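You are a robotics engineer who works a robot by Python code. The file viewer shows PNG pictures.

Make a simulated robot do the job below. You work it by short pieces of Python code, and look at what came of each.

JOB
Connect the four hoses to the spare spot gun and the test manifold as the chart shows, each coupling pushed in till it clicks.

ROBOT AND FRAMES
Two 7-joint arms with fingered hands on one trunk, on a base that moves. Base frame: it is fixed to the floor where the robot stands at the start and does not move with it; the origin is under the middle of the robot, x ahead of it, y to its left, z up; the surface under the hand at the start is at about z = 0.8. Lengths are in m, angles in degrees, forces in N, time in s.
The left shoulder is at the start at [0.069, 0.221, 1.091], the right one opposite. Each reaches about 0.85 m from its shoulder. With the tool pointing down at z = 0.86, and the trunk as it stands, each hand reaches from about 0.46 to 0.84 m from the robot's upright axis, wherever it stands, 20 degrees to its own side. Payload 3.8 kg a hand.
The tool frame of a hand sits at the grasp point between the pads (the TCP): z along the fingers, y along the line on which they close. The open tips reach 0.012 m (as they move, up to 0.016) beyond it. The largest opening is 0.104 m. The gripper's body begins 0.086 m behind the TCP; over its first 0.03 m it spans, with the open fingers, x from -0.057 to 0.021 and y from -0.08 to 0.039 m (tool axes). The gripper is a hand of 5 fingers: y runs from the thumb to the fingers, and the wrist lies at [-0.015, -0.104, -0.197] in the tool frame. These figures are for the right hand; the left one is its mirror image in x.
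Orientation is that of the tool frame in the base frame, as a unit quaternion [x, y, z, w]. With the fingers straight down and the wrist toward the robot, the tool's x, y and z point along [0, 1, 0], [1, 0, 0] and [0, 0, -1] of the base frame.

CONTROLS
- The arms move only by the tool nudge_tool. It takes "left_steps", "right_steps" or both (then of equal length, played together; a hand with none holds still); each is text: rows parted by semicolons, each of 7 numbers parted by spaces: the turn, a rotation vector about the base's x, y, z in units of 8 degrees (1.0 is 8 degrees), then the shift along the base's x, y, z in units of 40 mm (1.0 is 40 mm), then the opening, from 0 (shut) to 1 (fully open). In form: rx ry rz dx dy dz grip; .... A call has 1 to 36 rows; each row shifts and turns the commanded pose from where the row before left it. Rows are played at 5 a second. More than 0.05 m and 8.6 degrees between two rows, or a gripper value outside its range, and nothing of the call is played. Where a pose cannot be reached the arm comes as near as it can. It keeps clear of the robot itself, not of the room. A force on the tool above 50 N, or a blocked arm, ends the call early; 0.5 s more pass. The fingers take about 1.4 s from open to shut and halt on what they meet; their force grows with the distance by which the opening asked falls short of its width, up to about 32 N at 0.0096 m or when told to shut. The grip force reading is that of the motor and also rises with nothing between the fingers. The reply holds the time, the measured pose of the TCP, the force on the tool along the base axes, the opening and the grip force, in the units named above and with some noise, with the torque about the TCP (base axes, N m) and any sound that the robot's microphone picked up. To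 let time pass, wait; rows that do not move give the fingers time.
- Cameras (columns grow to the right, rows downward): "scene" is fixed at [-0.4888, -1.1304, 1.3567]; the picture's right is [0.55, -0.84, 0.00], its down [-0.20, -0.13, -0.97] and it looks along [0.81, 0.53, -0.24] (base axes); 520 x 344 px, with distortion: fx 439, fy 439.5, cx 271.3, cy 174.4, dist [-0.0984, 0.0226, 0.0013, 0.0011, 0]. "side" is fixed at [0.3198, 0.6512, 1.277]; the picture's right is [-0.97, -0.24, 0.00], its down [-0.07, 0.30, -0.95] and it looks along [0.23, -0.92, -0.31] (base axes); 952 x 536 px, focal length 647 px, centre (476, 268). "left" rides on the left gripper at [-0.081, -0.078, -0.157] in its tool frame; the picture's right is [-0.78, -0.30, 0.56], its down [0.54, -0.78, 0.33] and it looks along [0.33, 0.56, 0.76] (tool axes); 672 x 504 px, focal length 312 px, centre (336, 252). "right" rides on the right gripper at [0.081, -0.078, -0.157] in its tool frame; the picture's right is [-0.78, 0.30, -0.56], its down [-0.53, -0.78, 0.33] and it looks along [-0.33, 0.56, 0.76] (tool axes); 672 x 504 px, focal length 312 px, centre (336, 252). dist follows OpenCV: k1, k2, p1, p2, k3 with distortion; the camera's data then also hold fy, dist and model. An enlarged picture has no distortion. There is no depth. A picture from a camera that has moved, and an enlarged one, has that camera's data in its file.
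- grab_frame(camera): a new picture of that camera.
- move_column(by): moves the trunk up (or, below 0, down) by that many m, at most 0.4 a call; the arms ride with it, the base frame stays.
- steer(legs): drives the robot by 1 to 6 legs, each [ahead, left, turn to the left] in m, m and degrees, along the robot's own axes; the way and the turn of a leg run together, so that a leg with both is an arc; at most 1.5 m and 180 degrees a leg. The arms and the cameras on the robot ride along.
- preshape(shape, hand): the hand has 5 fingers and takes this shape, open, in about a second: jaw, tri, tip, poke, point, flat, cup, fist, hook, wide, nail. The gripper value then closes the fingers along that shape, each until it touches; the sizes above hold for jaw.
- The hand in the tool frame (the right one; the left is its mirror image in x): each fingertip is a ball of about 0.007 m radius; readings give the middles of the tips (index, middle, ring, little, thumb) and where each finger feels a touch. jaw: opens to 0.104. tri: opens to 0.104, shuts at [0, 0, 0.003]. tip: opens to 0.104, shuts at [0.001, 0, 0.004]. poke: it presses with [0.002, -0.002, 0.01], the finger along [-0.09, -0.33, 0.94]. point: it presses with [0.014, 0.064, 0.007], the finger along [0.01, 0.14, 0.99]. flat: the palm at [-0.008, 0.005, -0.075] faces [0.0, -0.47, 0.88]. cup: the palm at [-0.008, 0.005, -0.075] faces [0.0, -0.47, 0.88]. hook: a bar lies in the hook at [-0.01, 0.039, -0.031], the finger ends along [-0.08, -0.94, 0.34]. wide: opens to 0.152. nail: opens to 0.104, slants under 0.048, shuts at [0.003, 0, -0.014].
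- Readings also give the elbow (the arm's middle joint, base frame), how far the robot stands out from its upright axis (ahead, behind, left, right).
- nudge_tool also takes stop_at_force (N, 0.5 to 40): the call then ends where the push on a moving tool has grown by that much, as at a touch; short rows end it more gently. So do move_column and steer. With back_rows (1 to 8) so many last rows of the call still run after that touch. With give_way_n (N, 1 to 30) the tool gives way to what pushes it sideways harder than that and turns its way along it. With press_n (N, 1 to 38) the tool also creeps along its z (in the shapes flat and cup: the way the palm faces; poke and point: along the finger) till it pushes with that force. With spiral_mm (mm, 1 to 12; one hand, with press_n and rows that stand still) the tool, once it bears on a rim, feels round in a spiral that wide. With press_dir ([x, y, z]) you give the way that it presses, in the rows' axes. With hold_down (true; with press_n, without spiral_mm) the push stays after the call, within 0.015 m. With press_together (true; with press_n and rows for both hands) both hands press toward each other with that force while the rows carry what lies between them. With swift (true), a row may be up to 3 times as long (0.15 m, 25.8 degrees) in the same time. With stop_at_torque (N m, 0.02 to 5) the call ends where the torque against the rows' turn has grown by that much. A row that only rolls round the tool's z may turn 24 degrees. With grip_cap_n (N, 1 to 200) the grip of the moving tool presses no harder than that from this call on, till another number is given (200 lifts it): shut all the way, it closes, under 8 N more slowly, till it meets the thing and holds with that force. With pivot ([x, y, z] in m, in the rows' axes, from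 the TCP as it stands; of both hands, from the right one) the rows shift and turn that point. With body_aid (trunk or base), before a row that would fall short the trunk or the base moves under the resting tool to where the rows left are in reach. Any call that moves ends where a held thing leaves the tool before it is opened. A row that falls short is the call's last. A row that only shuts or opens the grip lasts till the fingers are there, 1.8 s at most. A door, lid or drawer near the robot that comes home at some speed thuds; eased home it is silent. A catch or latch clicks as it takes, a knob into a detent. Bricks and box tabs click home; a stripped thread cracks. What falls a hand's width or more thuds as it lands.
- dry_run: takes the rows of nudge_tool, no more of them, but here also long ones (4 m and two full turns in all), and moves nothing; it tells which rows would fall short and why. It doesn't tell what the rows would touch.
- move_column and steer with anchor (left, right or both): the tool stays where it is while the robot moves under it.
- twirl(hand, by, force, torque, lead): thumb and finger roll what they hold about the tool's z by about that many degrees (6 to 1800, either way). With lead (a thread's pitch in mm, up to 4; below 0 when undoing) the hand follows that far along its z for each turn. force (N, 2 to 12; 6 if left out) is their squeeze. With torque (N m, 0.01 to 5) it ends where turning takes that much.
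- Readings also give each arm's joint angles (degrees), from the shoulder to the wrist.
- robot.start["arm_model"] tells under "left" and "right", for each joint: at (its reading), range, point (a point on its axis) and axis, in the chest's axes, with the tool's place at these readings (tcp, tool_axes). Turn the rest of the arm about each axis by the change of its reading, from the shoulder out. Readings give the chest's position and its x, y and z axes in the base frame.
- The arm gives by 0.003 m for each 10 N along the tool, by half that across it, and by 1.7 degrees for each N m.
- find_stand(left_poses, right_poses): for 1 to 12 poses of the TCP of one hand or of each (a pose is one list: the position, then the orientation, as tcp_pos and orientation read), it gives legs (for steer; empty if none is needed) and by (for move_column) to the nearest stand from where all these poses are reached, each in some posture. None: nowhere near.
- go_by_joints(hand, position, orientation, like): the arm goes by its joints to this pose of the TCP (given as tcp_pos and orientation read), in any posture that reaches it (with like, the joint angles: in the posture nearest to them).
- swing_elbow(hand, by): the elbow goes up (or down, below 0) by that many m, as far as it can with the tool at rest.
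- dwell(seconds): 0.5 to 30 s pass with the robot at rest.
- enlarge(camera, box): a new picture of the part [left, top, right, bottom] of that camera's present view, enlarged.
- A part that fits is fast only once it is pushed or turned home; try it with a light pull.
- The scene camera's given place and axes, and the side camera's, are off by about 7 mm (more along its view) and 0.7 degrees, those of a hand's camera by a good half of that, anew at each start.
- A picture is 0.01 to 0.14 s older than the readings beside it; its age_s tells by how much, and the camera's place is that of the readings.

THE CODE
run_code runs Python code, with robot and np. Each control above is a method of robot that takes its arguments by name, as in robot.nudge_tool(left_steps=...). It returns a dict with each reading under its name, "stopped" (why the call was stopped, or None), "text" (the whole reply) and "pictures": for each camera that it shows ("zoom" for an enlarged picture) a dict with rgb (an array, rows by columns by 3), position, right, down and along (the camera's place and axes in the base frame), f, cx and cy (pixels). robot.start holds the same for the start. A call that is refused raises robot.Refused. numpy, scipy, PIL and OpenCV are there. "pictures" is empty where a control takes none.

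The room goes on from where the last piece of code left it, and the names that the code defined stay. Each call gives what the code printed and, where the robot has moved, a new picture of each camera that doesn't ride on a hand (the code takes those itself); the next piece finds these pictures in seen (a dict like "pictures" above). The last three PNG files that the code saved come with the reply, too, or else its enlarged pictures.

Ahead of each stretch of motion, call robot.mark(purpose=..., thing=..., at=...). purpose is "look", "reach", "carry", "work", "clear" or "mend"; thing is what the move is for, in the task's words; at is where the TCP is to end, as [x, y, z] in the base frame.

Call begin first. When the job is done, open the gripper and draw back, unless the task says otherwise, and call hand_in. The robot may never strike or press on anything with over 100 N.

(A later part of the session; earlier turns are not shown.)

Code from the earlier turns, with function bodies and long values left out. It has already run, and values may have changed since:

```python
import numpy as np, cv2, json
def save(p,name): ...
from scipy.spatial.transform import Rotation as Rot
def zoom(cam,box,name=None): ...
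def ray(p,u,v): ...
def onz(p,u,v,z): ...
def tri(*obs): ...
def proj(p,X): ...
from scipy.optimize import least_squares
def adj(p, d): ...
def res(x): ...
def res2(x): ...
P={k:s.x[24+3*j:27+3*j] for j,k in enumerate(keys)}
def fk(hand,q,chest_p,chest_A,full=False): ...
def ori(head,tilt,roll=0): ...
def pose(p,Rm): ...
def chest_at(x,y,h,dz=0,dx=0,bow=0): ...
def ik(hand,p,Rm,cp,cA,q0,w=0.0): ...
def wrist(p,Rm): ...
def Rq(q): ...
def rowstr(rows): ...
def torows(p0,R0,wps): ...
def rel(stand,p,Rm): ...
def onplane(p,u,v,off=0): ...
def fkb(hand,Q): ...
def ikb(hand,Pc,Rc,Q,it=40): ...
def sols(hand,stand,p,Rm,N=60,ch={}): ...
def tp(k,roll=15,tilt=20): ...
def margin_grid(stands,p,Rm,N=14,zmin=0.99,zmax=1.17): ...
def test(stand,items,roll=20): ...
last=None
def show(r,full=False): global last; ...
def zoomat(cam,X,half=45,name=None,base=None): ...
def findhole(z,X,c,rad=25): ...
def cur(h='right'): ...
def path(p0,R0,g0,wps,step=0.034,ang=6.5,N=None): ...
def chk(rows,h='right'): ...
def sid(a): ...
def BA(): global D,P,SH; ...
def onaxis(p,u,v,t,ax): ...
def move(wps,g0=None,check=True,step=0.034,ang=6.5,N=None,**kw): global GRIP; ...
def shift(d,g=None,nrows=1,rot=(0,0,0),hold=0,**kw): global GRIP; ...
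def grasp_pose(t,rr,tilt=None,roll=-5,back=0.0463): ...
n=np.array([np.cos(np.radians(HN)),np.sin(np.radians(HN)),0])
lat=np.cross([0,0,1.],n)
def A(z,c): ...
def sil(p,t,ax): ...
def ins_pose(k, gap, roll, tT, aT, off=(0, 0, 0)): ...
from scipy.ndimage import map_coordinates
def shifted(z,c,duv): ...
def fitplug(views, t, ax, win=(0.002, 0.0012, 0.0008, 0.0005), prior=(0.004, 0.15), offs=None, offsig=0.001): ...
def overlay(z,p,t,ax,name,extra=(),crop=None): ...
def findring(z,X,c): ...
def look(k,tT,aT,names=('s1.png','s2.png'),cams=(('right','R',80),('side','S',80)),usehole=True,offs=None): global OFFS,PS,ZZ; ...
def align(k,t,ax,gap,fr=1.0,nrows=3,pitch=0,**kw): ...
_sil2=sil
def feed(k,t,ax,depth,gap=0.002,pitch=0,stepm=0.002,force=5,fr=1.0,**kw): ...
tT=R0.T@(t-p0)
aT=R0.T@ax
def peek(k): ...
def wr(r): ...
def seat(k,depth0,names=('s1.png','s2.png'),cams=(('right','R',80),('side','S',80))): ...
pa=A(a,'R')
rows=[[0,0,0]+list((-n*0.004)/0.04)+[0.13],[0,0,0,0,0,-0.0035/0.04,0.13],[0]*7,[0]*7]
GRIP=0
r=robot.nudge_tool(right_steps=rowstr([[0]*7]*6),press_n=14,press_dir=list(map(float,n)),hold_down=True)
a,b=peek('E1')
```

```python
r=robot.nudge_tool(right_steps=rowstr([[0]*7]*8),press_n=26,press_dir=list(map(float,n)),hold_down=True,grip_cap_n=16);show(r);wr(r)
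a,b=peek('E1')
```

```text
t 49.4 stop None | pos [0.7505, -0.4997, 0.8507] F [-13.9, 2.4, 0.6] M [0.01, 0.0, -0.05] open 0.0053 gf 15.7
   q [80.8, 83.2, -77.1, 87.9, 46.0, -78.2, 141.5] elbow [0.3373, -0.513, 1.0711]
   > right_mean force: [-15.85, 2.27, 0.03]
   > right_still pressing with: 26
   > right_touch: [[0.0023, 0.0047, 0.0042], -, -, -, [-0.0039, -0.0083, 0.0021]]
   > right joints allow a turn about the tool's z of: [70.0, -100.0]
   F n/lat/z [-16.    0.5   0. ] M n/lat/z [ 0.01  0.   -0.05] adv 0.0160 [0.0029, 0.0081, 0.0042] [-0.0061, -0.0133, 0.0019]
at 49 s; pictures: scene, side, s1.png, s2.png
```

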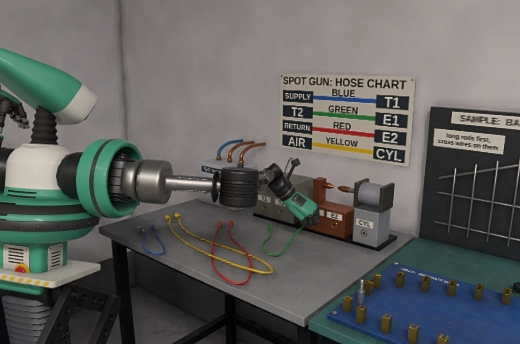

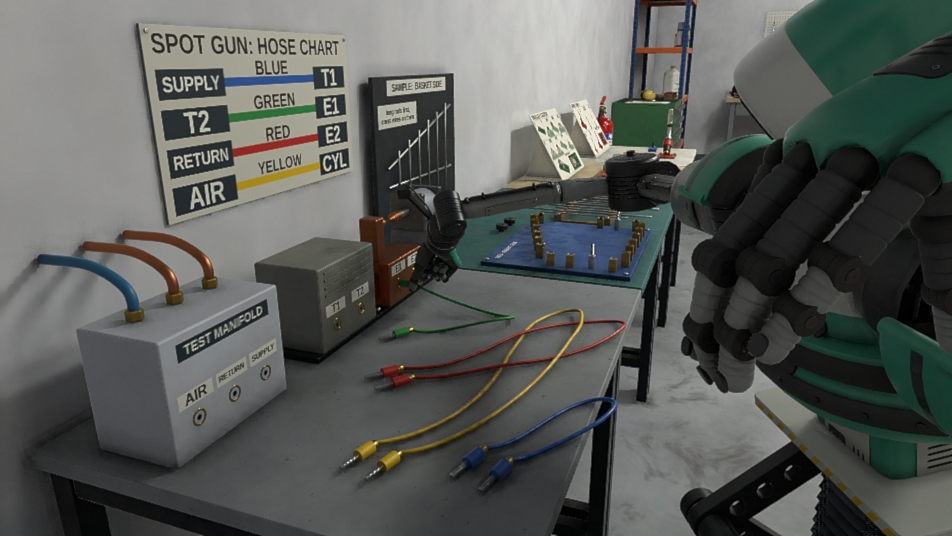

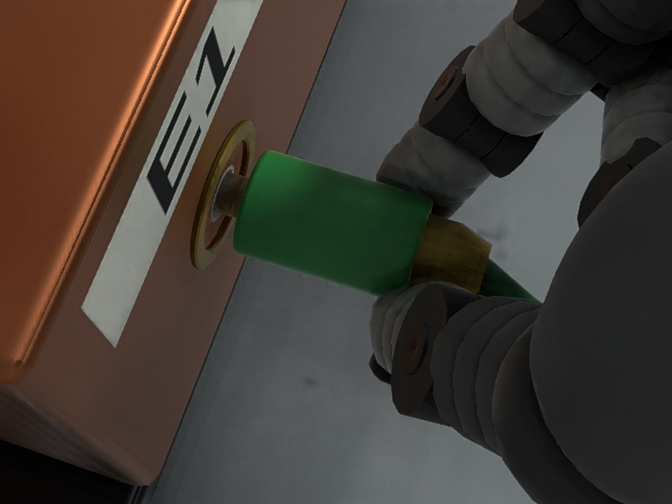

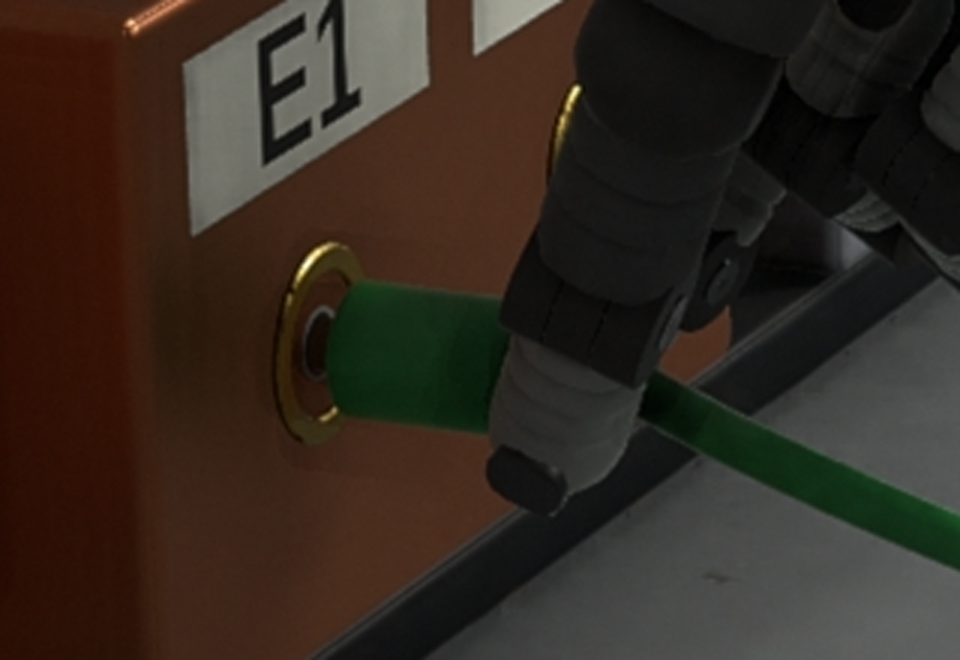

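```python
r=robot.nudge_tool(right_steps=rowstr([[0]*7]*8),press_n=26,press_dir=list(map(float,n)));show(r);wr(r)
a,b=peek('E1')
```

```text
t 51.2 stop None | pos [0.7579, -0.5014, 0.8514] F [-19.6, 2.8, -0.3] M [0.09, 0.09, -0.04] open 0.0053 gf 15.8
   q [81.0, 81.5, -76.7, 85.1, 46.1, -77.9, 140.3] elbow [0.3455, -0.5124, 1.0674]
   > right_mean force: [-17.62, 2.48, 0.19]
   > right_touch: [[0.0018, 0.0056, 0.0044], -, -, -, [-0.006, -0.0098, 0.0013]]
   > right joints allow a turn about the tool's z of: [90.0, -100.0]
   > heard: snap
   F n/lat/z [-17.8   0.6   0.2] M n/lat/z [ 0.08  0.1  -0.04] adv 0.0235 [0.0029, 0.0081, 0.0042] [-0.0096, -0.013, 0.0019]
at 51 s; pictures: scene, side, s1.png, s2.png
```

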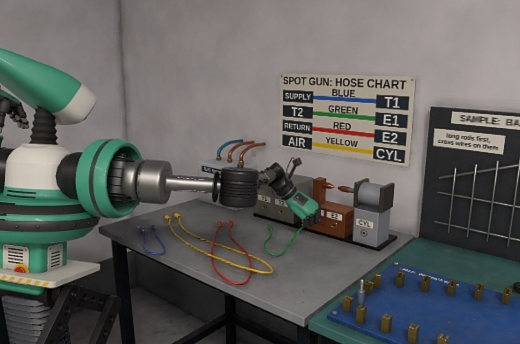

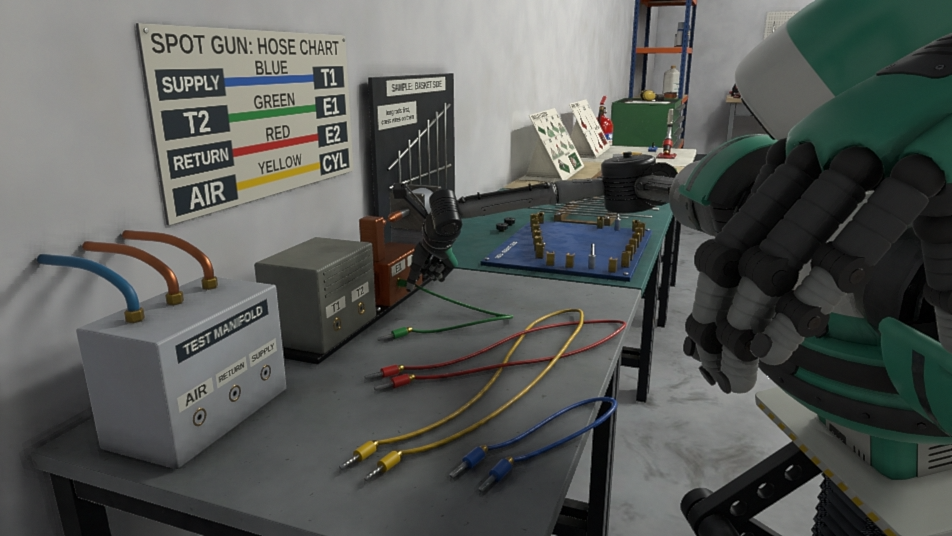

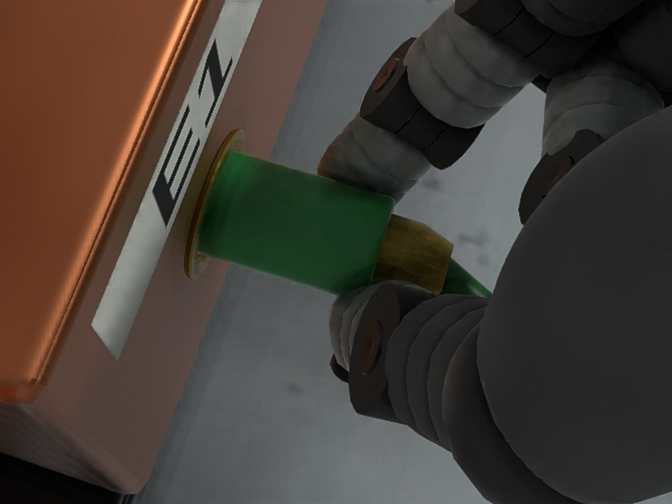

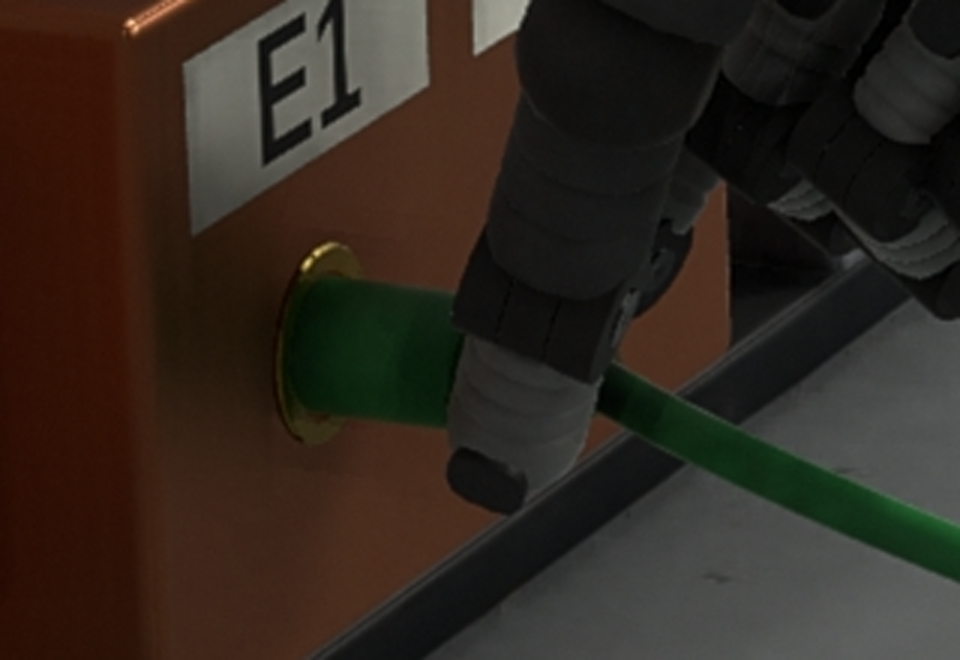

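```python
robot.mark(purpose='work',thing='light pull on green coupling in E1',at=list(map(float,cur()[0]-n*0.006)))
r=robot.nudge_tool(right_steps=rowstr([[0]*7]*8),press_n=4,press_dir=list(map(float,-n)));show(r);wr(r)
a,b=peek('E1')
Z2=zoom('side',[370,290,530,380],'s1.png');Z3=zoom('scene',[235,205,325,265],'s3.png')
```

```text
t 53.0 stop None | pos [0.7517, -0.4999, 0.8489] F [3.5, -1.0, 0.5] M [-0.01, -0.04, 0.0] open 0.0054 gf 15.7
   q [80.1, 83.4, -76.6, 88.4, 45.7, -77.7, 142.1] elbow [0.3369, -0.5124, 1.0701]
   > right_mean force: [-0.66, -0.91, 0.22]
   > right_touch: [[0.0021, 0.0036, 0.0029], -, -, -, [-0.0021, -0.0089, 0.0013]]
   > right joints allow a turn about the tool's z of: [70.0, -100.0]
   F n/lat/z [-0.6 -1.   0.2] M n/lat/z [-0.01 -0.04  0.  ] adv 0.0172 [0.0016, 0.0083, 0.0035] [-0.0031, -0.0136, 0.0019]
at 53 s; pictures: scene, side, s2.png, s1.png, s3.png
```

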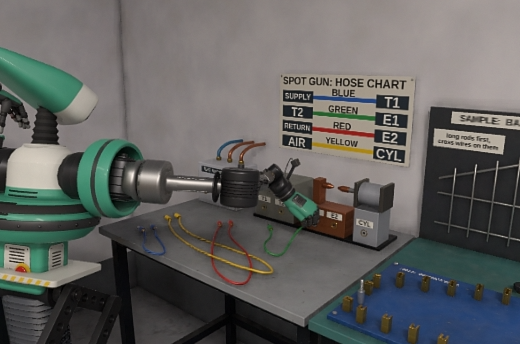

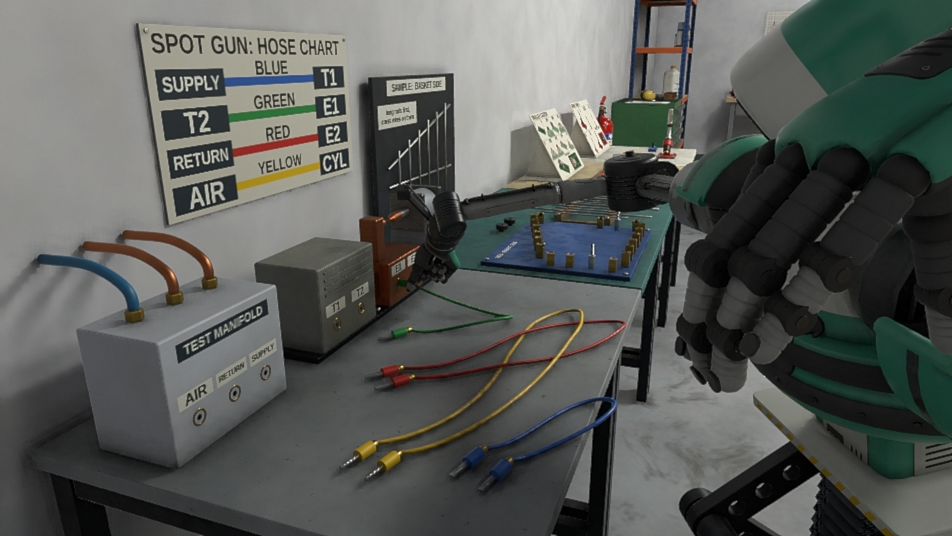

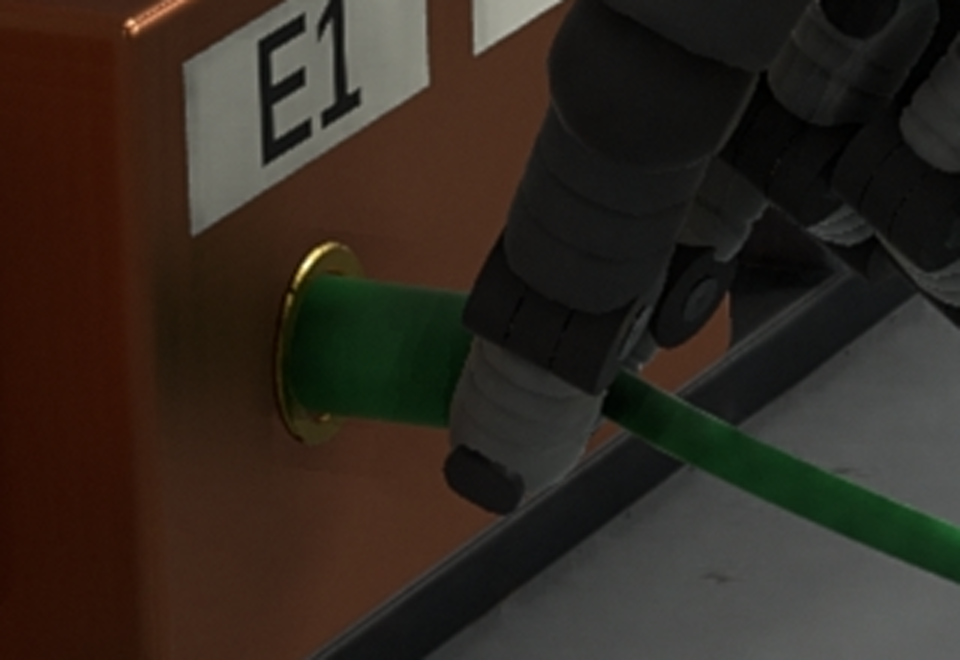

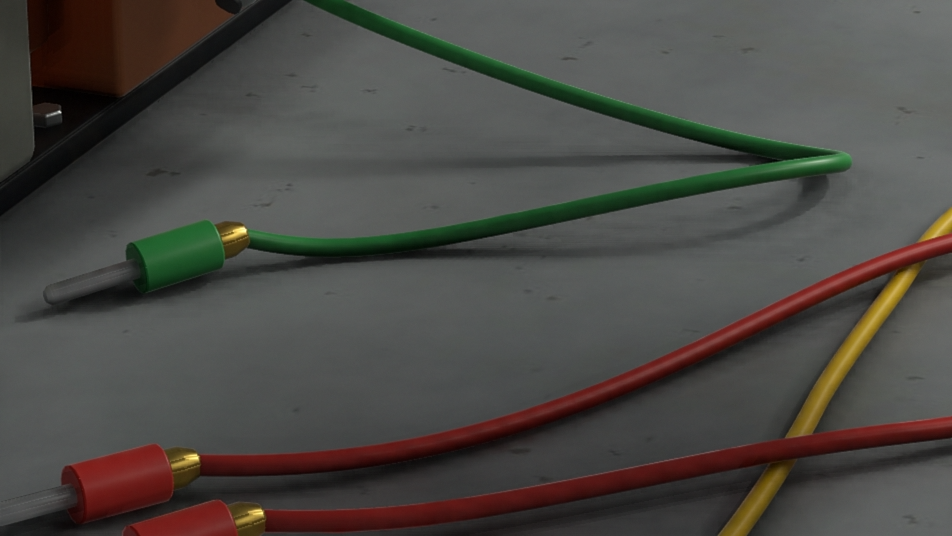

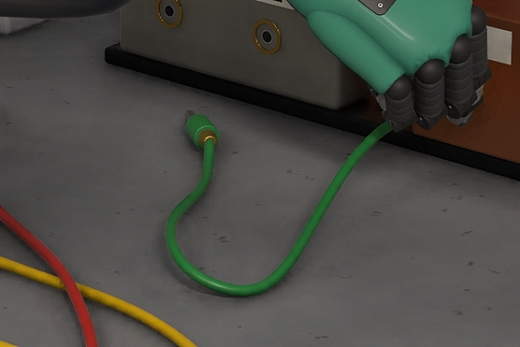

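```python
t0,e=tri((A(Z2,'S'),45,295),(A(Z3,'C'),189,112));r0,e2=tri((A(Z2,'S'),249,238),(A(Z3,'C'),209,141));print(t0,e,r0,e2,np.linalg.norm(t0-r0))
def grasp_pose(t,rr,tilt=28,roll=-3,back=0.049):
    ax=(t-rr)/np.linalg.norm(t-rr);h=np.degrees(np.arctan2(ax[1],ax[0]))
    Rg=ori(h,tilt,roll);p=t-ax*back-Rg@np.array([0,-0.001,0.0038]);return p,Rg
pg,Rg=grasp_pose(t0,r0,tilt=26);print(pg)
def leave_to(pg,Rg,thing,via=(),hover=0.838,up=0.035):
    global GRIP
    p0,R0=cur()
    robot.mark(purpose='clear',thing='seated coupling',at=list(map(float,p0-n*0.015+[0,0,up])))
    r=robot.nudge_tool(right_steps=rowstr([[0]*6+[0.22]]));GRIP=0.22;show(r)
    p0,R0=cur();ph=pg*[1,1,0]+[0,0,hover]
    robot.mark(purpose='reach',thing=thing,at=list(map(float,pg)))
    return move([(p0-n*0.018+[0,0,up],R0,0.23)]+list(via)+[(ph+[0,0,0.03],Rg,0.24),(ph,Rg,0.24)],step=0.03,ang=6.5)
r=leave_to(pg,Rg,'second green coupling')
def lookplug(t0,r0,cams=(('right','R',80),('side','S',80)),fit=True):
    global ZZ,PS
    ax=(t0-r0)/np.linalg.norm(t0-r0)
    ZZ=[(zoomat(cm,t0-ax*0.03,hf),c) for cm,c,hf in cams]
    t,ax,PS=fitplug(ZZ,t0,ax,offsig=0.0015,win=(0.004,0.003,0.002,0.0014,0.001,0.0007,0.0005))
    for (z,c),p,nm in zip(ZZ,PS,('s1.png','s2.png')): overlay(z,p,t,ax,nm,crop=150 if c=='S' else None)
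    return t,ax
t,ax=lookplug(t0,r0)
```

```text
[ 0.7578 -0.3181  0.8053] [0.0001, 0.0001] [ 0.7101 -0.3633  0.8104] [0.0008, 0.0008] 0.06591507262117333
[ 0.7217 -0.3535  0.8126]
t 54.1 stop None | pos [0.7513, -0.4994, 0.8497] F [-0.3, 0.1, -0.2] M [-0.03, 0.0, -0.02] open 0.0232 gf 0.0
   q [80.1, 83.6, -76.6, 88.6, 45.8, -77.8, 142.0] elbow [0.337, -0.5145, 1.0724]
   > right_mean force: [0.96, -0.3, -0.71]
   > right joints allow a turn about the tool's z of: [70.0, -100.0]
12 rows: every row is in reach
t 56.8 stop None | pos [0.7214, -0.3556, 0.8384] F [0.6, 0.7, 0.7] M [0.0, 0.0, 0.0] open 0.0241 gf 0.1
   q [74.1, 89.4, -75.6, 109.9, 38.7, -59.0, 114.1] elbow [0.3126, -0.5258, 1.0802]
   > right joints allow a turn about the tool's z of: [100.0, -50.0]
fit: n 90 inl 90 tip [ 0.7589 -0.3202  0.8033] head 44.5 pitch -5.0 off mm [-0.0348 -0.3894]
at 57 s; pictures: scene, side, s1.png, s2.png
```

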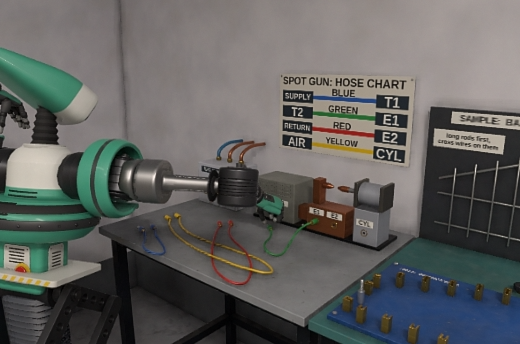

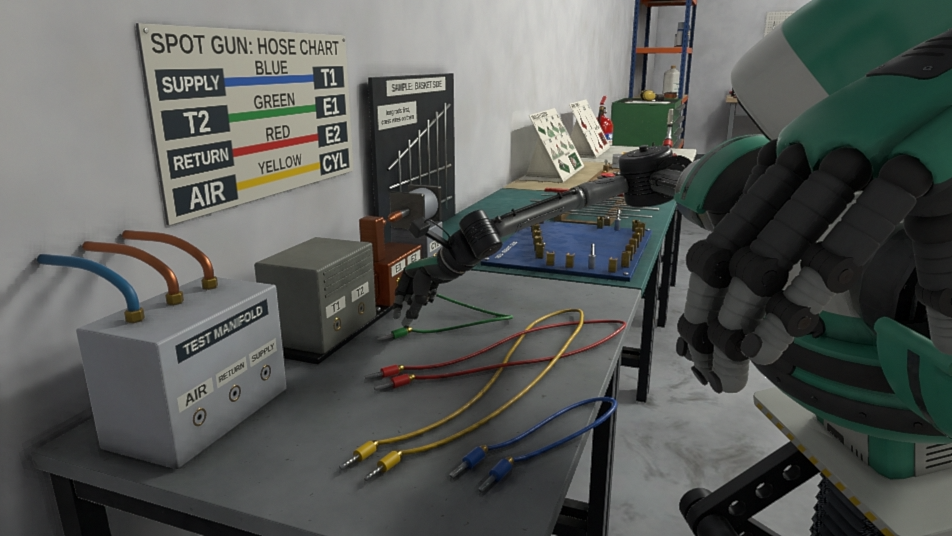

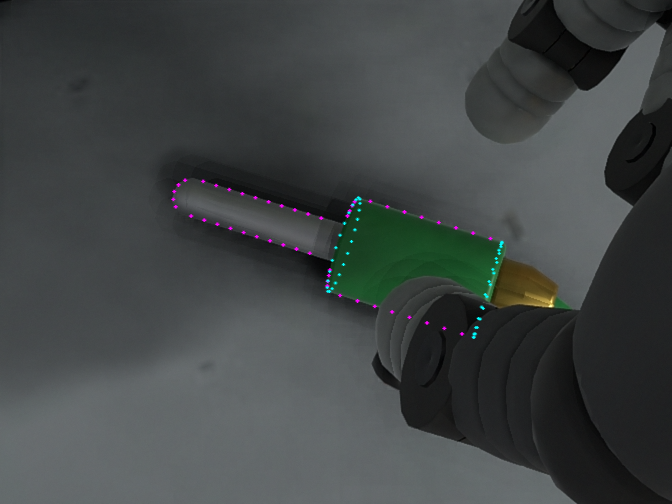

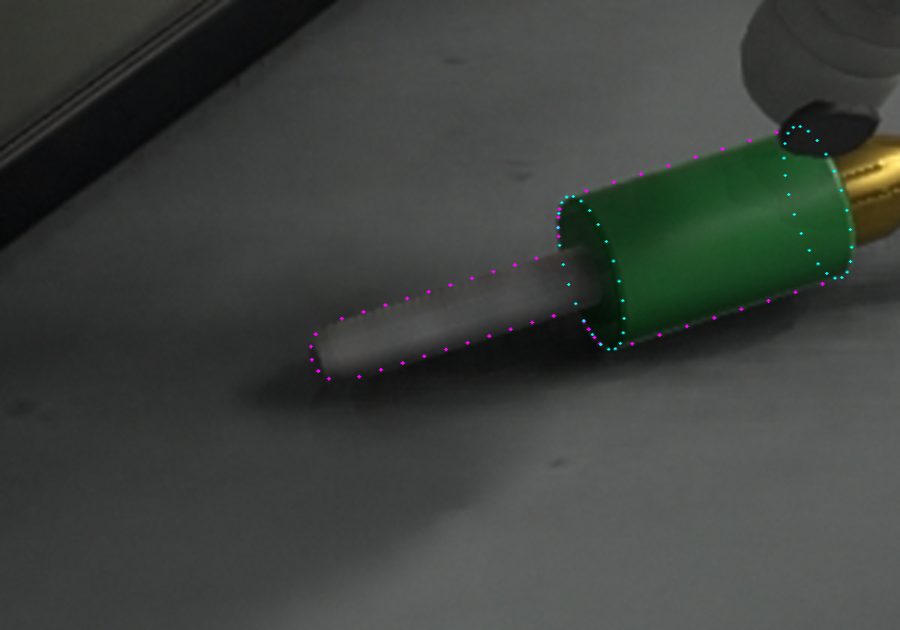

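```python
def pinch(t,ax,tilt=26,back=0.048,roll=-3,zc=0.810):
    global GRIP,tT,aT
    cam=PS[0]['position'];c=t-ax*back;c2=cam+(c-cam)*(zc-cam[2])/(c[2]-cam[2]);t=t+(c2-c)
    pg,Rg=grasp_pose(t,t-ax*0.065,tilt=tilt,back=back,roll=roll);print('grasp',pg)
    p0,R0=cur()
    rows=torows(p0,R0,[(pg*[1,1,0]+[0,0,z],Rg,0.24) for z in (p0[2]-0.004,0.828,0.823,0.819,0.817,0.815,0.813,0.811,0.809,0.809)])
    r=robot.nudge_tool(right_steps=rowstr(rows),stop_at_force=4);show(r)
    if not r['stopped'] or cur()[0][2]>0.8165: print('unexpected touch height');return None
    rows=[[0,0,0,0,0,-0.0018/0.04,0.24],[0]*6+[0],[0]*6+[0]]
    r=robot.nudge_tool(right_steps=rowstr(rows),grip_cap_n=8);GRIP=0;show(r);print(r['right_fingertips'][0],r['right_fingertips'][4])
    p0,R0=cur();tT=R0.T@(t-p0);aT=R0.T@ax;return r
r=pinch(t,ax)
p0,R0=cur()
t,ax=lookplug(p0+R0@tT,p0+R0@(tT-aT*0.065));print(R0.T@(t-p0),R0.T@ax,tT,aT)
```

```text
grasp [ 0.7235 -0.3545  0.8135]
t 59.2 stop stopped in row 10 (right hand): the force on the tool changed by as much as was asked; the commanded pose now lies on the row's line, as far along as the tool got | pos [0.7235, -0.3529, 0.8142] F [0.4, 0.5, 1.9] M [0.04, 0.04, -0.01] open 0.0246 gf 0.1
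   q [71.6, 88.2, -76.9, 108.1, 35.4, -55.4, 116.7] elbow [0.3145, -0.526, 1.0747]
   > right_touch: [-, -, -, -, [-0.0051, -0.0223, 0.0121]]
   > right joints allow a turn about the tool's z of: [110.0, -60.0]
   > stopped in row 10 (right hand): the force on the tool changed by as much as was asked; the commanded pose now lies on the row's line, as far along as the tool got
t 60.8 stop None | pos [0.7225, -0.3523, 0.8122] F [-0.4, 1.0, 3.0] M [0.04, 0.06, 0.02] open 0.0121 gf 8.3
   q [71.4, 88.1, -76.9, 108.0, 35.3, -55.2, 116.8] elbow [0.3145, -0.526, 1.0747]
   > right_mean force: [-0.88, 0.99, 4.25]
   > right_touch: [[0.001, 0.0071, 0.0043], -, -, -, [-0.0006, -0.0112, 0.0052]]
   > right joints allow a turn about the tool's z of: [110.0, -360.0]
[0.0009, 0.0122, 0.0041] [0.0017, -0.0141, 0.0032]
fit: n 86 inl 86 tip [ 0.7567 -0.3187  0.8036] head 45.4 pitch -3.6 off mm [-1.6406 -1.0803]
[ 0.0393 -0.0004  0.0288] [ 0.8685 -0.0197  0.4953] [0.0408 0.0011 0.0272] [ 0.8555 -0.0048  0.5178]
at 61 s; pictures: scene, side, s1.png, s2.png
```

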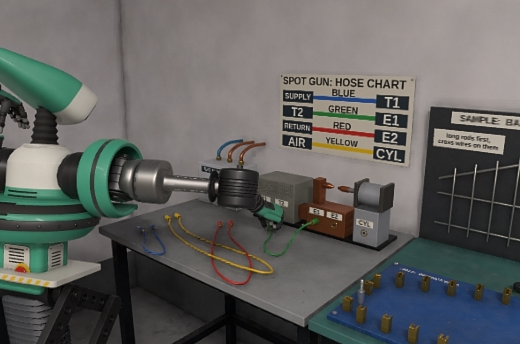

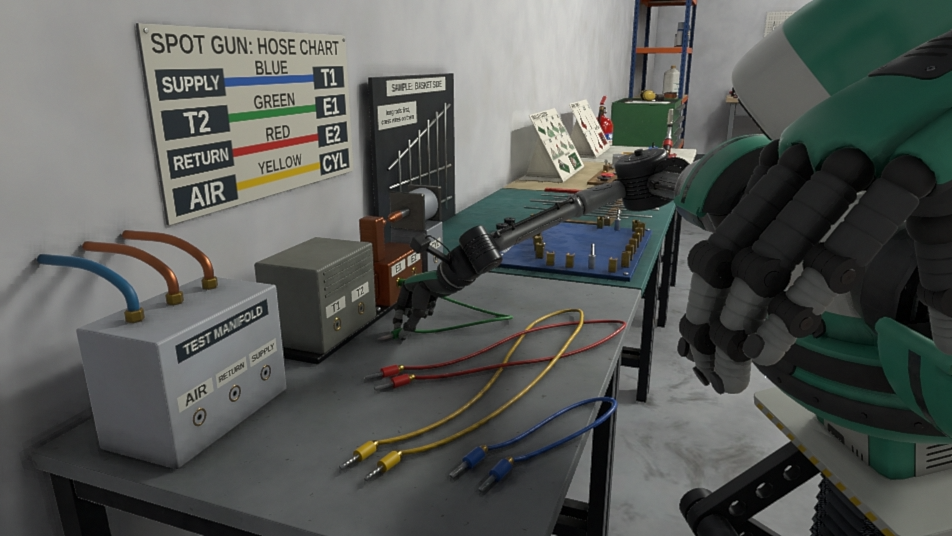

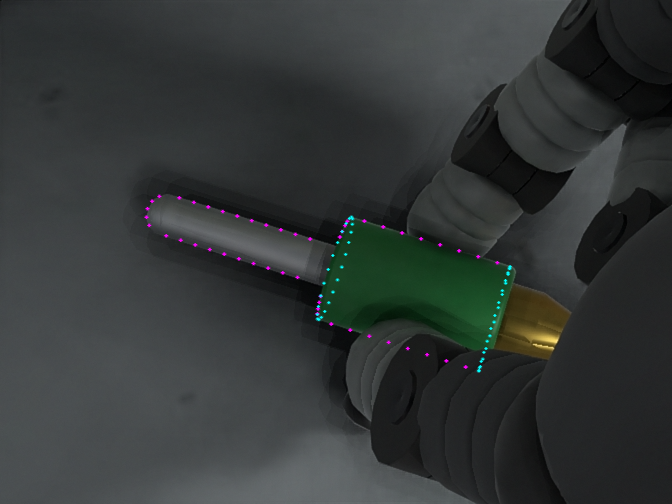

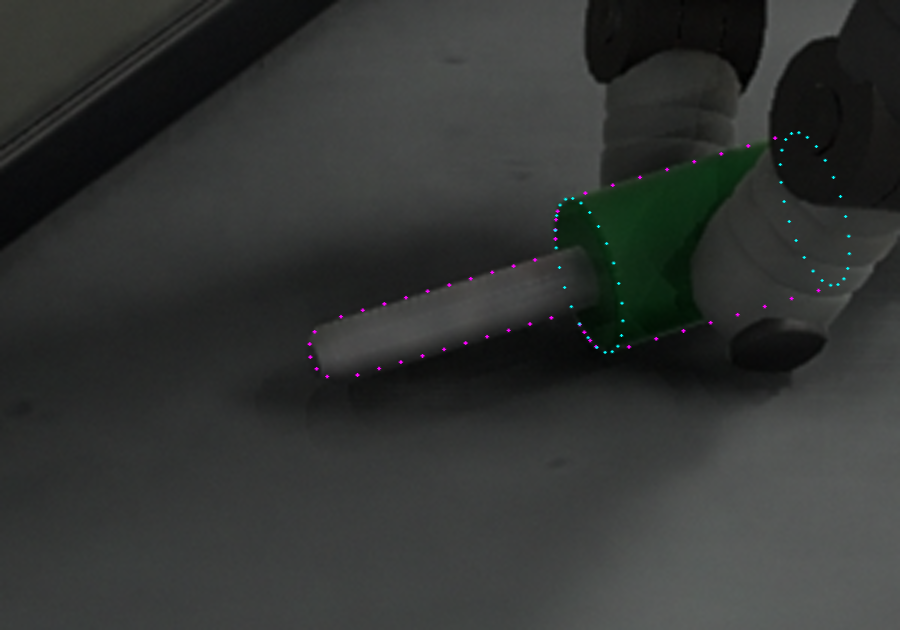

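```python
def predict(tT,aT,dp=5):
    c=np.array([0,-0.001,0.004]);Rr=Rot.from_euler('y',dp,degrees=True).as_matrix();return c+Rr@(tT-c),Rr@aT
def carry(k,thing,roll=10,via=(),gap=0.014,dp=5,cap=14,off=(0,0,0),step=0.028,lift=0.03,app=True):
    global tT,aT
    tT,aT=predict(tT,aT,dp)
    pi_,Ri=ins_pose(k,gap,roll,tT,aT,off=off)
    robot.mark(purpose='carry',thing=thing+' to '+k,at=list(map(float,pi_)))
    p0,R0=cur()
    w=[(p0+[0,0,lift],R0,0)]+list(via)+([(pi_-n*0.03+[0,0,0.008],Ri,0)] if app else [])+[(pi_,Ri,0)]
    rows=[[0,0,0,0,0,0.006/0.04,0],[0,0,0,0,0,0.008/0.04,0]]+path(p0+[0,0,0.014],R0,0,w,step=step,ang=6)
    if not chk(rows): raise RuntimeError('reach')
    r=robot.nudge_tool(right_steps=rowstr(rows),grip_cap_n=cap);show(r);print(r['right_fingertips'][0],r['right_fingertips'][4]);return r
def sil(p,t,ax):
    out=_sil2(p,t,ax);return out
r=carry('T2','green hose coupling',app=False)
t,ax=look('T2',tT,aT)
```

```text
13 rows: every row is in reach
t 63.7 stop None | pos [0.7393, -0.3423, 0.8514] F [-0.6, -0.1, 0.0] M [-0.03, -0.03, 0.03] open 0.0098 gf 6.0
   q [79.9, 68.1, -70.4, 93.8, 46.4, -97.8, 149.6] elbow [0.3932, -0.4633, 1.0419]
   > right_touch: [[-0.0005, 0.008, 0.0043], -, -, -, [0.0003, -0.0081, 0.0041]]
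   > right joints allow a turn about the tool's z of: [40.0, -120.0]
[0.0009, 0.0122, 0.0041] [0.0013, -0.0148, 0.0026]
  ring len px 150.4 (model 150.1) wid 46.3 (41.0)
R hole [187.196  202.6877] off px [ 2.0878 -2.8013] area 3578
S hole [406.3091 258.3091] off px [-0.2744  1.1602] area 110
fit: n 67 inl 65 tip [ 0.7879 -0.3417  0.8453] head -1.7 pitch 0.1 off mm [-0.4162  0.0609]
tip rel socket: gap 12.5 left 6.1 up -3.6 mm; yaw 4.5 pitch 0.1
in tool [ 0.0401 -0.0051  0.0276] [ 0.888  -0.0852  0.452 ]
at 64 s; pictures: scene, side, s1.png, s2.png
```

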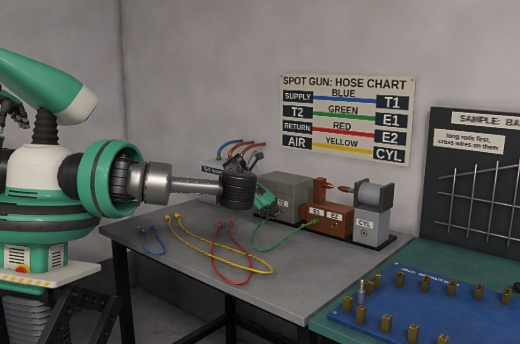

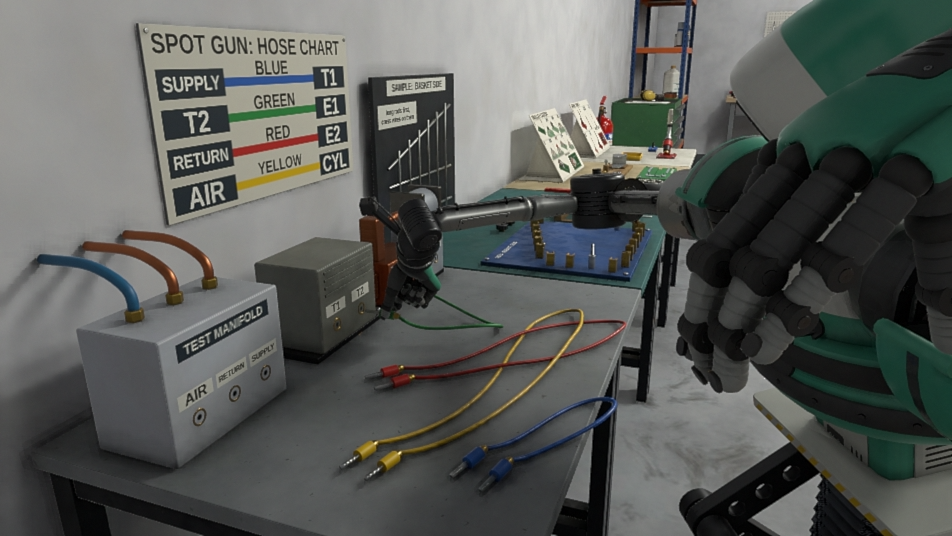

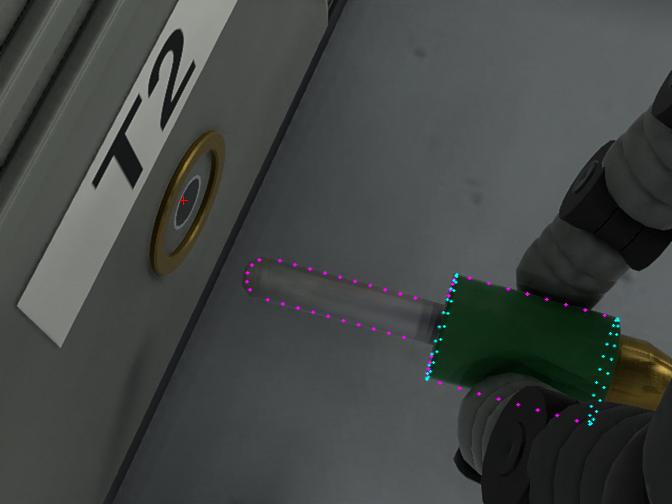

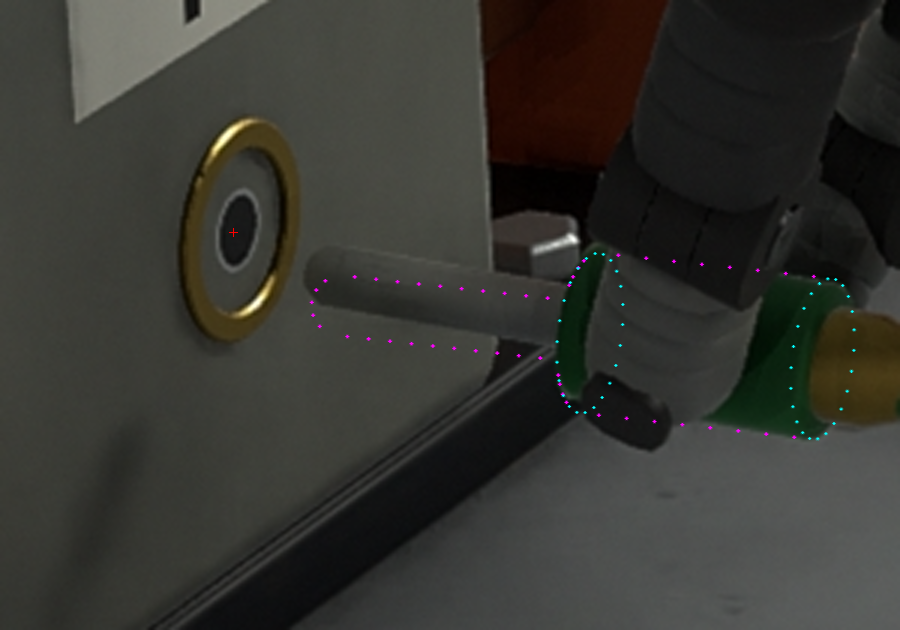

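```python
def edgescore(z,p,t,ax,gx,gy):
    S=sil(p,t,ax);U=np.array([proj(p,X) for X,w,tag in S]);Dn=np.array([proj(p,X+w*1e-3) for X,w,tag in S])-U;Dn/=np.linalg.norm(Dn,axis=1)[:,None]
    c=[U[:,1]-.5,U[:,0]-.5]
    g=np.stack([map_coordinates(gx[...,k],c,order=1)*Dn[:,0]+map_coordinates(gy[...,k],c,order=1)*Dn[:,1] for k in range(3)],1)
    return np.sqrt(np.linalg.norm(g,axis=1)).sum()
def refit(t,ax,offs,offsig):
    z,c=ZZ[1];p=shifted(z,c,offs[1] if offs is not None else (0,0));im=cv2.GaussianBlur(z['rgb'].astype(np.float32),(0,0),1.3);gy,gx=np.gradient(im,axis=(0,1))
    cam=A(*ZZ[0])['position'];best=[]
    for d1 in np.arange(-0.012,0.0121,0.00075):
        for d2 in np.arange(-0.006,0.0061,0.00075):
            a=t+(t-cam)/np.linalg.norm(t-cam)*d1;b=t-ax*0.045;b=b+(b-cam)/np.linalg.norm(b-cam)*d2;v=(a-b)/np.linalg.norm(a-b)
            best.append((edgescore(z,p,a,v,gx,gy),d1,d2,a,v))
    best.sort(key=lambda x:-x[0]);print('  search',[(round(b[0],1),round(b[1]*1e3,1),round(b[2]*1e3,1)) for b in best[:3]])
    return fitplug(ZZ,best[0][3],best[0][4],offs=offs,offsig=offsig,win=(0.0014,0.001,0.0007,0.0005))
def look(k,tT,aT,names=('s1.png','s2.png'),cams=(('right','R',80),('side','S',80)),offs=None):
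    global ZZ,PS,OFFS
    p0,R0=cur();t=p0+R0@tT;ax=R0@aT
    ZZ=[(zoomat(cm,t-ax*0.012,hf),c) for cm,c,hf in cams]
    if offs is None:
        offs=[]
        for z,c in ZZ:
            h,pr,a=findring(z,P[k],c) if c=='R' else findhole(z,P[k],c,10);offs.append(h-pr);print(c,'hole',h,'off px',h-pr,'area',a)
    OFFS=offs
    p=shifted(ZZ[0][0],'R',offs[0]);u=proj(A(ZZ[0][0],'R'),t);o,d=ray(p,*u);t=o+d*((t-o)@d)
    t,ax,PS=fitplug(ZZ,t,ax,offs=offs,offsig=0.0004,win=(0.004,0.003,0.002,0.0014,0.001,0.0007))
    t,ax,PS=refit(t,ax,offs,0.0003)
    for (z,c),p,nm in zip(ZZ,PS,names): overlay(z,p,t,ax,nm,[P[k]],crop=150 if c=='S' else None)
    d=t-P[k];print('tip rel socket: gap %.1f left %.1f up %.1f mm; yaw %.1f pitch %.1f'%(-d@n*1e3,d@lat*1e3,d[2]*1e3,np.degrees(np.arcsin(ax@lat)),np.degrees(np.arcsin(ax[2]))))
    print('in tool',R0.T@(t-p0),R0.T@ax)
    return t,ax
t,ax=look('T2',tT,aT)
```

```text
ring len px 150.7 (model 151.2) wid 45.7 (42.6)
R hole [203.6095 201.0309] off px [19.5508 -4.1391] area 3567
S hole [406.4298 258.2719] off px [-0.1536  1.123 ] area 114
fit: n 50 inl 36 tip [ 0.7916 -0.3575  0.7802] head 0.6 pitch 2.7 off mm [-0.0028  0.0145]
  search [(np.float64(45.0), np.float64(3.0), np.float64(-3.8)), (np.float64(44.9), np.float64(2.3), np.float64(-3.8)), (np.float64(44.8), np.float64(3.0), np.float64(-6.0))]
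fit: n 50 inl 37 tip [ 0.7911 -0.3576  0.7785] head 0.2 pitch -1.6 off mm [ 0.0043 -0.0477]
tip rel socket: gap 7.6 left -9.4 up -70.4 mm; yaw 6.4 pitch -1.6
in tool [0.0166 0.0212 0.0866] [ 0.8692 -0.112   0.4816]
at 67 s; pictures: s1.png, s2.png
```

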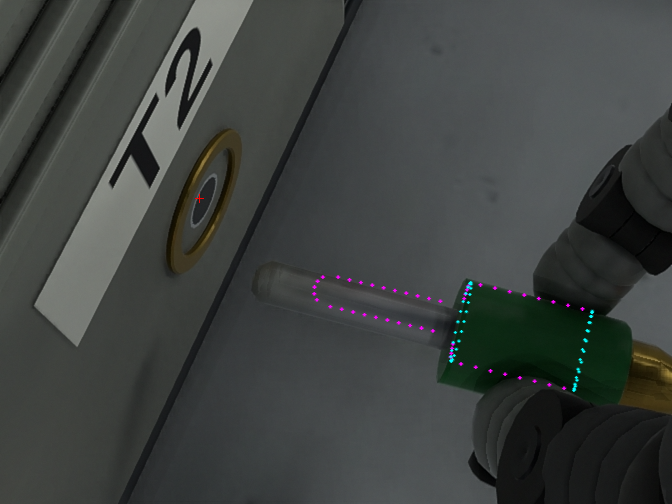

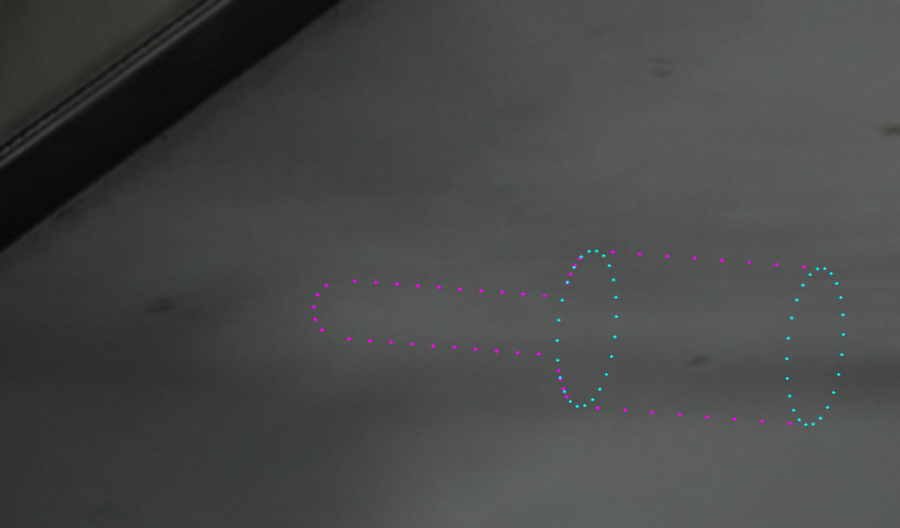

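```python
import inspect
def fitplug(views,t,ax,win=(0.002,0.0012,0.0008,0.0005),prior=(0.002,0.08),offs=None,offsig=0.001,use=None,quiet=False):
    t0=t.copy();ax0=ax.copy();a=np.cross(ax,[0,0,1.]);a/=np.linalg.norm(a);b=np.cross(ax,a);nv=len(views);x=np.zeros(5+2*nv)
    base=[shifted(z,c,offs[i] if offs is not None else (0,0)) for i,(z,c) in enumerate(views)]
    scl=[p['f']/((t-p['position'])@p['along']) for p in base]
    sig=np.repeat([1e-5]+[offsig]*(nv-1),2);c0=t0-ax0*0.045;vr=c0-base[0]['position'];vr/=np.linalg.norm(vr)
    def un(x):
        v=ax0+a*x[3]+b*x[4];v/=np.linalg.norm(v);ps=[]
        for i,p in enumerate(base):
            q=dict(p);q['cx']=p['cx']+x[5+2*i]*scl[i];q['cy']=p['cy']+x[6+2*i]*scl[i];ps.append(q)
        return c0+x[:3]+v*0.045,v,ps
    ims=[cv2.GaussianBlur(z['rgb'].astype(np.float32),(0,0),0.9) for z,c in views]
    for wn in win:
        t,ax,ps=un(x);M=[]
        for vi,(p,im) in enumerate(zip(ps,ims)):
            if use is not None and vi not in use: continue
            for j,(X,w,tag) in enumerate(sil(p,t,ax)):
                u=proj(p,X);d=(proj(p,X+w*1e-3)-u);sc=np.linalg.norm(d);d/=sc
                if not(8<u[0]<im.shape[1]-8 and 8<u[1]<im.shape[0]-8): continue
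                ss=np.arange(-wn*1000*sc-2,wn*1000*sc+2,0.25);pts=u+ss[:,None]*d-0.5
                pr=np.stack([map_coordinates(im[...,k],[pts[:,1],pts[:,0]],order=1,mode='nearest') for k in range(3)],1)
                if tag=='body':
                    ch=pr.max(1)-pr.min(1);sat=ch/(pr.max(1)+15);g=-np.gradient(ch)*4 if j<41 else -np.gradient(sat)*300
                    if sat[0]<0.3 or sat[-1]>0.75*sat[0]: continue
                    wt=1
                else:
                    g=np.linalg.norm(np.gradient(pr,axis=0),axis=1)*2;wt=0.7 if views[vi][1]=='R' else 0.6
                    if wn>0.0021: continue
                g=g*np.exp(-0.5*(ss/(wn*1000*sc))**2);i=np.argmax(g)
                if g[i]>0.8: M.append((vi,j,u+ss[i]*d,d,sc/wt))
        def raw(x):
            t,ax,ps=un(x);S=[sil(p,t,ax) for p in ps]
            return np.array([((proj(ps[vi],S[vi][j][0])-u)@d)/sc/0.2 for vi,j,u,d,sc in M])
        def f(x):
            e=raw(x);e=np.sign(e)*np.sqrt(2*(np.sqrt(1+e**2)-1)) if wn>0.001 else np.sign(e)*np.sqrt(np.log1p(e**2))
            return np.r_[e,x[:3]/0.005,(x[:3]@vr)/(prior[0] if use is None else 0.0002),x[3]/prior[1],x[4]/(prior[1] if use is None else 0.03),x[5:]/sig]
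        s=least_squares(f,x,x_scale=[.001]*3+[.02]*2+[.001]*(2*nv),max_nfev=10);x=s.x
    t,ax,ps=un(x)
    if not quiet: print('fit: n',len(M),'inl',int((np.abs(raw(x))<1.5).sum()),'tip',t,'head %.1f pitch %.1f'%(np.degrees(np.arctan2(ax[1],ax[0])),np.degrees(np.arcsin(ax[2]))),'off mm',x[7:]*1000)
    return t,ax,ps
def look(k,tT,aT,names=('s1.png','s2.png'),cams=(('right','R',80),('side','S',80)),offs=None):
    global ZZ,PS,OFFS
    p0,R0=cur();t=p0+R0@tT;ax=R0@aT
    ZZ=[(zoomat(cm,t-ax*0.012,hf),c) for cm,c,hf in cams]
    if offs is None:
        offs=[]
        for z,c in ZZ:
            h,pr,a=findring(z,P[k],c) if c=='R' else findhole(z,P[k],c,10);offs.append(h-pr);print(c,'hole',h,'off px',h-pr,'area',a)
    OFFS=offs
    p=shifted(ZZ[0][0],'R',offs[0]);u=proj(A(ZZ[0][0],'R'),t);o,d=ray(p,*u);t=o+d*((t-o)@d)
    t,ax,PS=fitplug(ZZ,t,ax,offs=offs,offsig=0.0004,win=(0.004,0.003,0.002,0.0014,0.001),use=[0],quiet=True)
    t,ax,PS=refit(t,ax,offs,0.0003)
    for (z,c),p,nm in zip(ZZ,PS,names): overlay(z,p,t,ax,nm,[P[k]],crop=150 if c=='S' else None)
    d=t-P[k];print('tip rel socket: gap %.1f left %.1f up %.1f mm; yaw %.1f pitch %.1f'%(-d@n*1e3,d@lat*1e3,d[2]*1e3,np.degrees(np.arcsin(ax@lat)),np.degrees(np.arcsin(ax[2]))))
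    print('in tool',R0.T@(t-p0),R0.T@ax)
    return t,ax
t,ax=look('T2',tT,aT)
```

```text
ring len px 150.6 (model 151.2) wid 45.7 (42.6)
R hole [203.4378 196.889 ] off px [19.4287 -4.1844] area 3560
S hole [406.4623 258.3396] off px [-0.1212  1.1907] area 106
  search [(np.float64(85.8), np.float64(2.3), np.float64(-0.0)), (np.float64(85.8), np.float64(1.5), np.float64(-0.0)), (np.float64(85.6), np.float64(1.5), np.float64(-0.8))]
fit: n 41 inl 36 tip [ 0.7885 -0.3444  0.8466] head -0.6 pitch 1.0 off mm [-0.0561  0.1205]
tip rel socket: gap 11.6 left 3.5 up -2.4 mm; yaw 5.6 pitch 1.0
in tool [ 0.0417 -0.0028  0.0266] [ 0.8914 -0.1057  0.4407]
at 69 s; pictures: s1.png, s2.png
```

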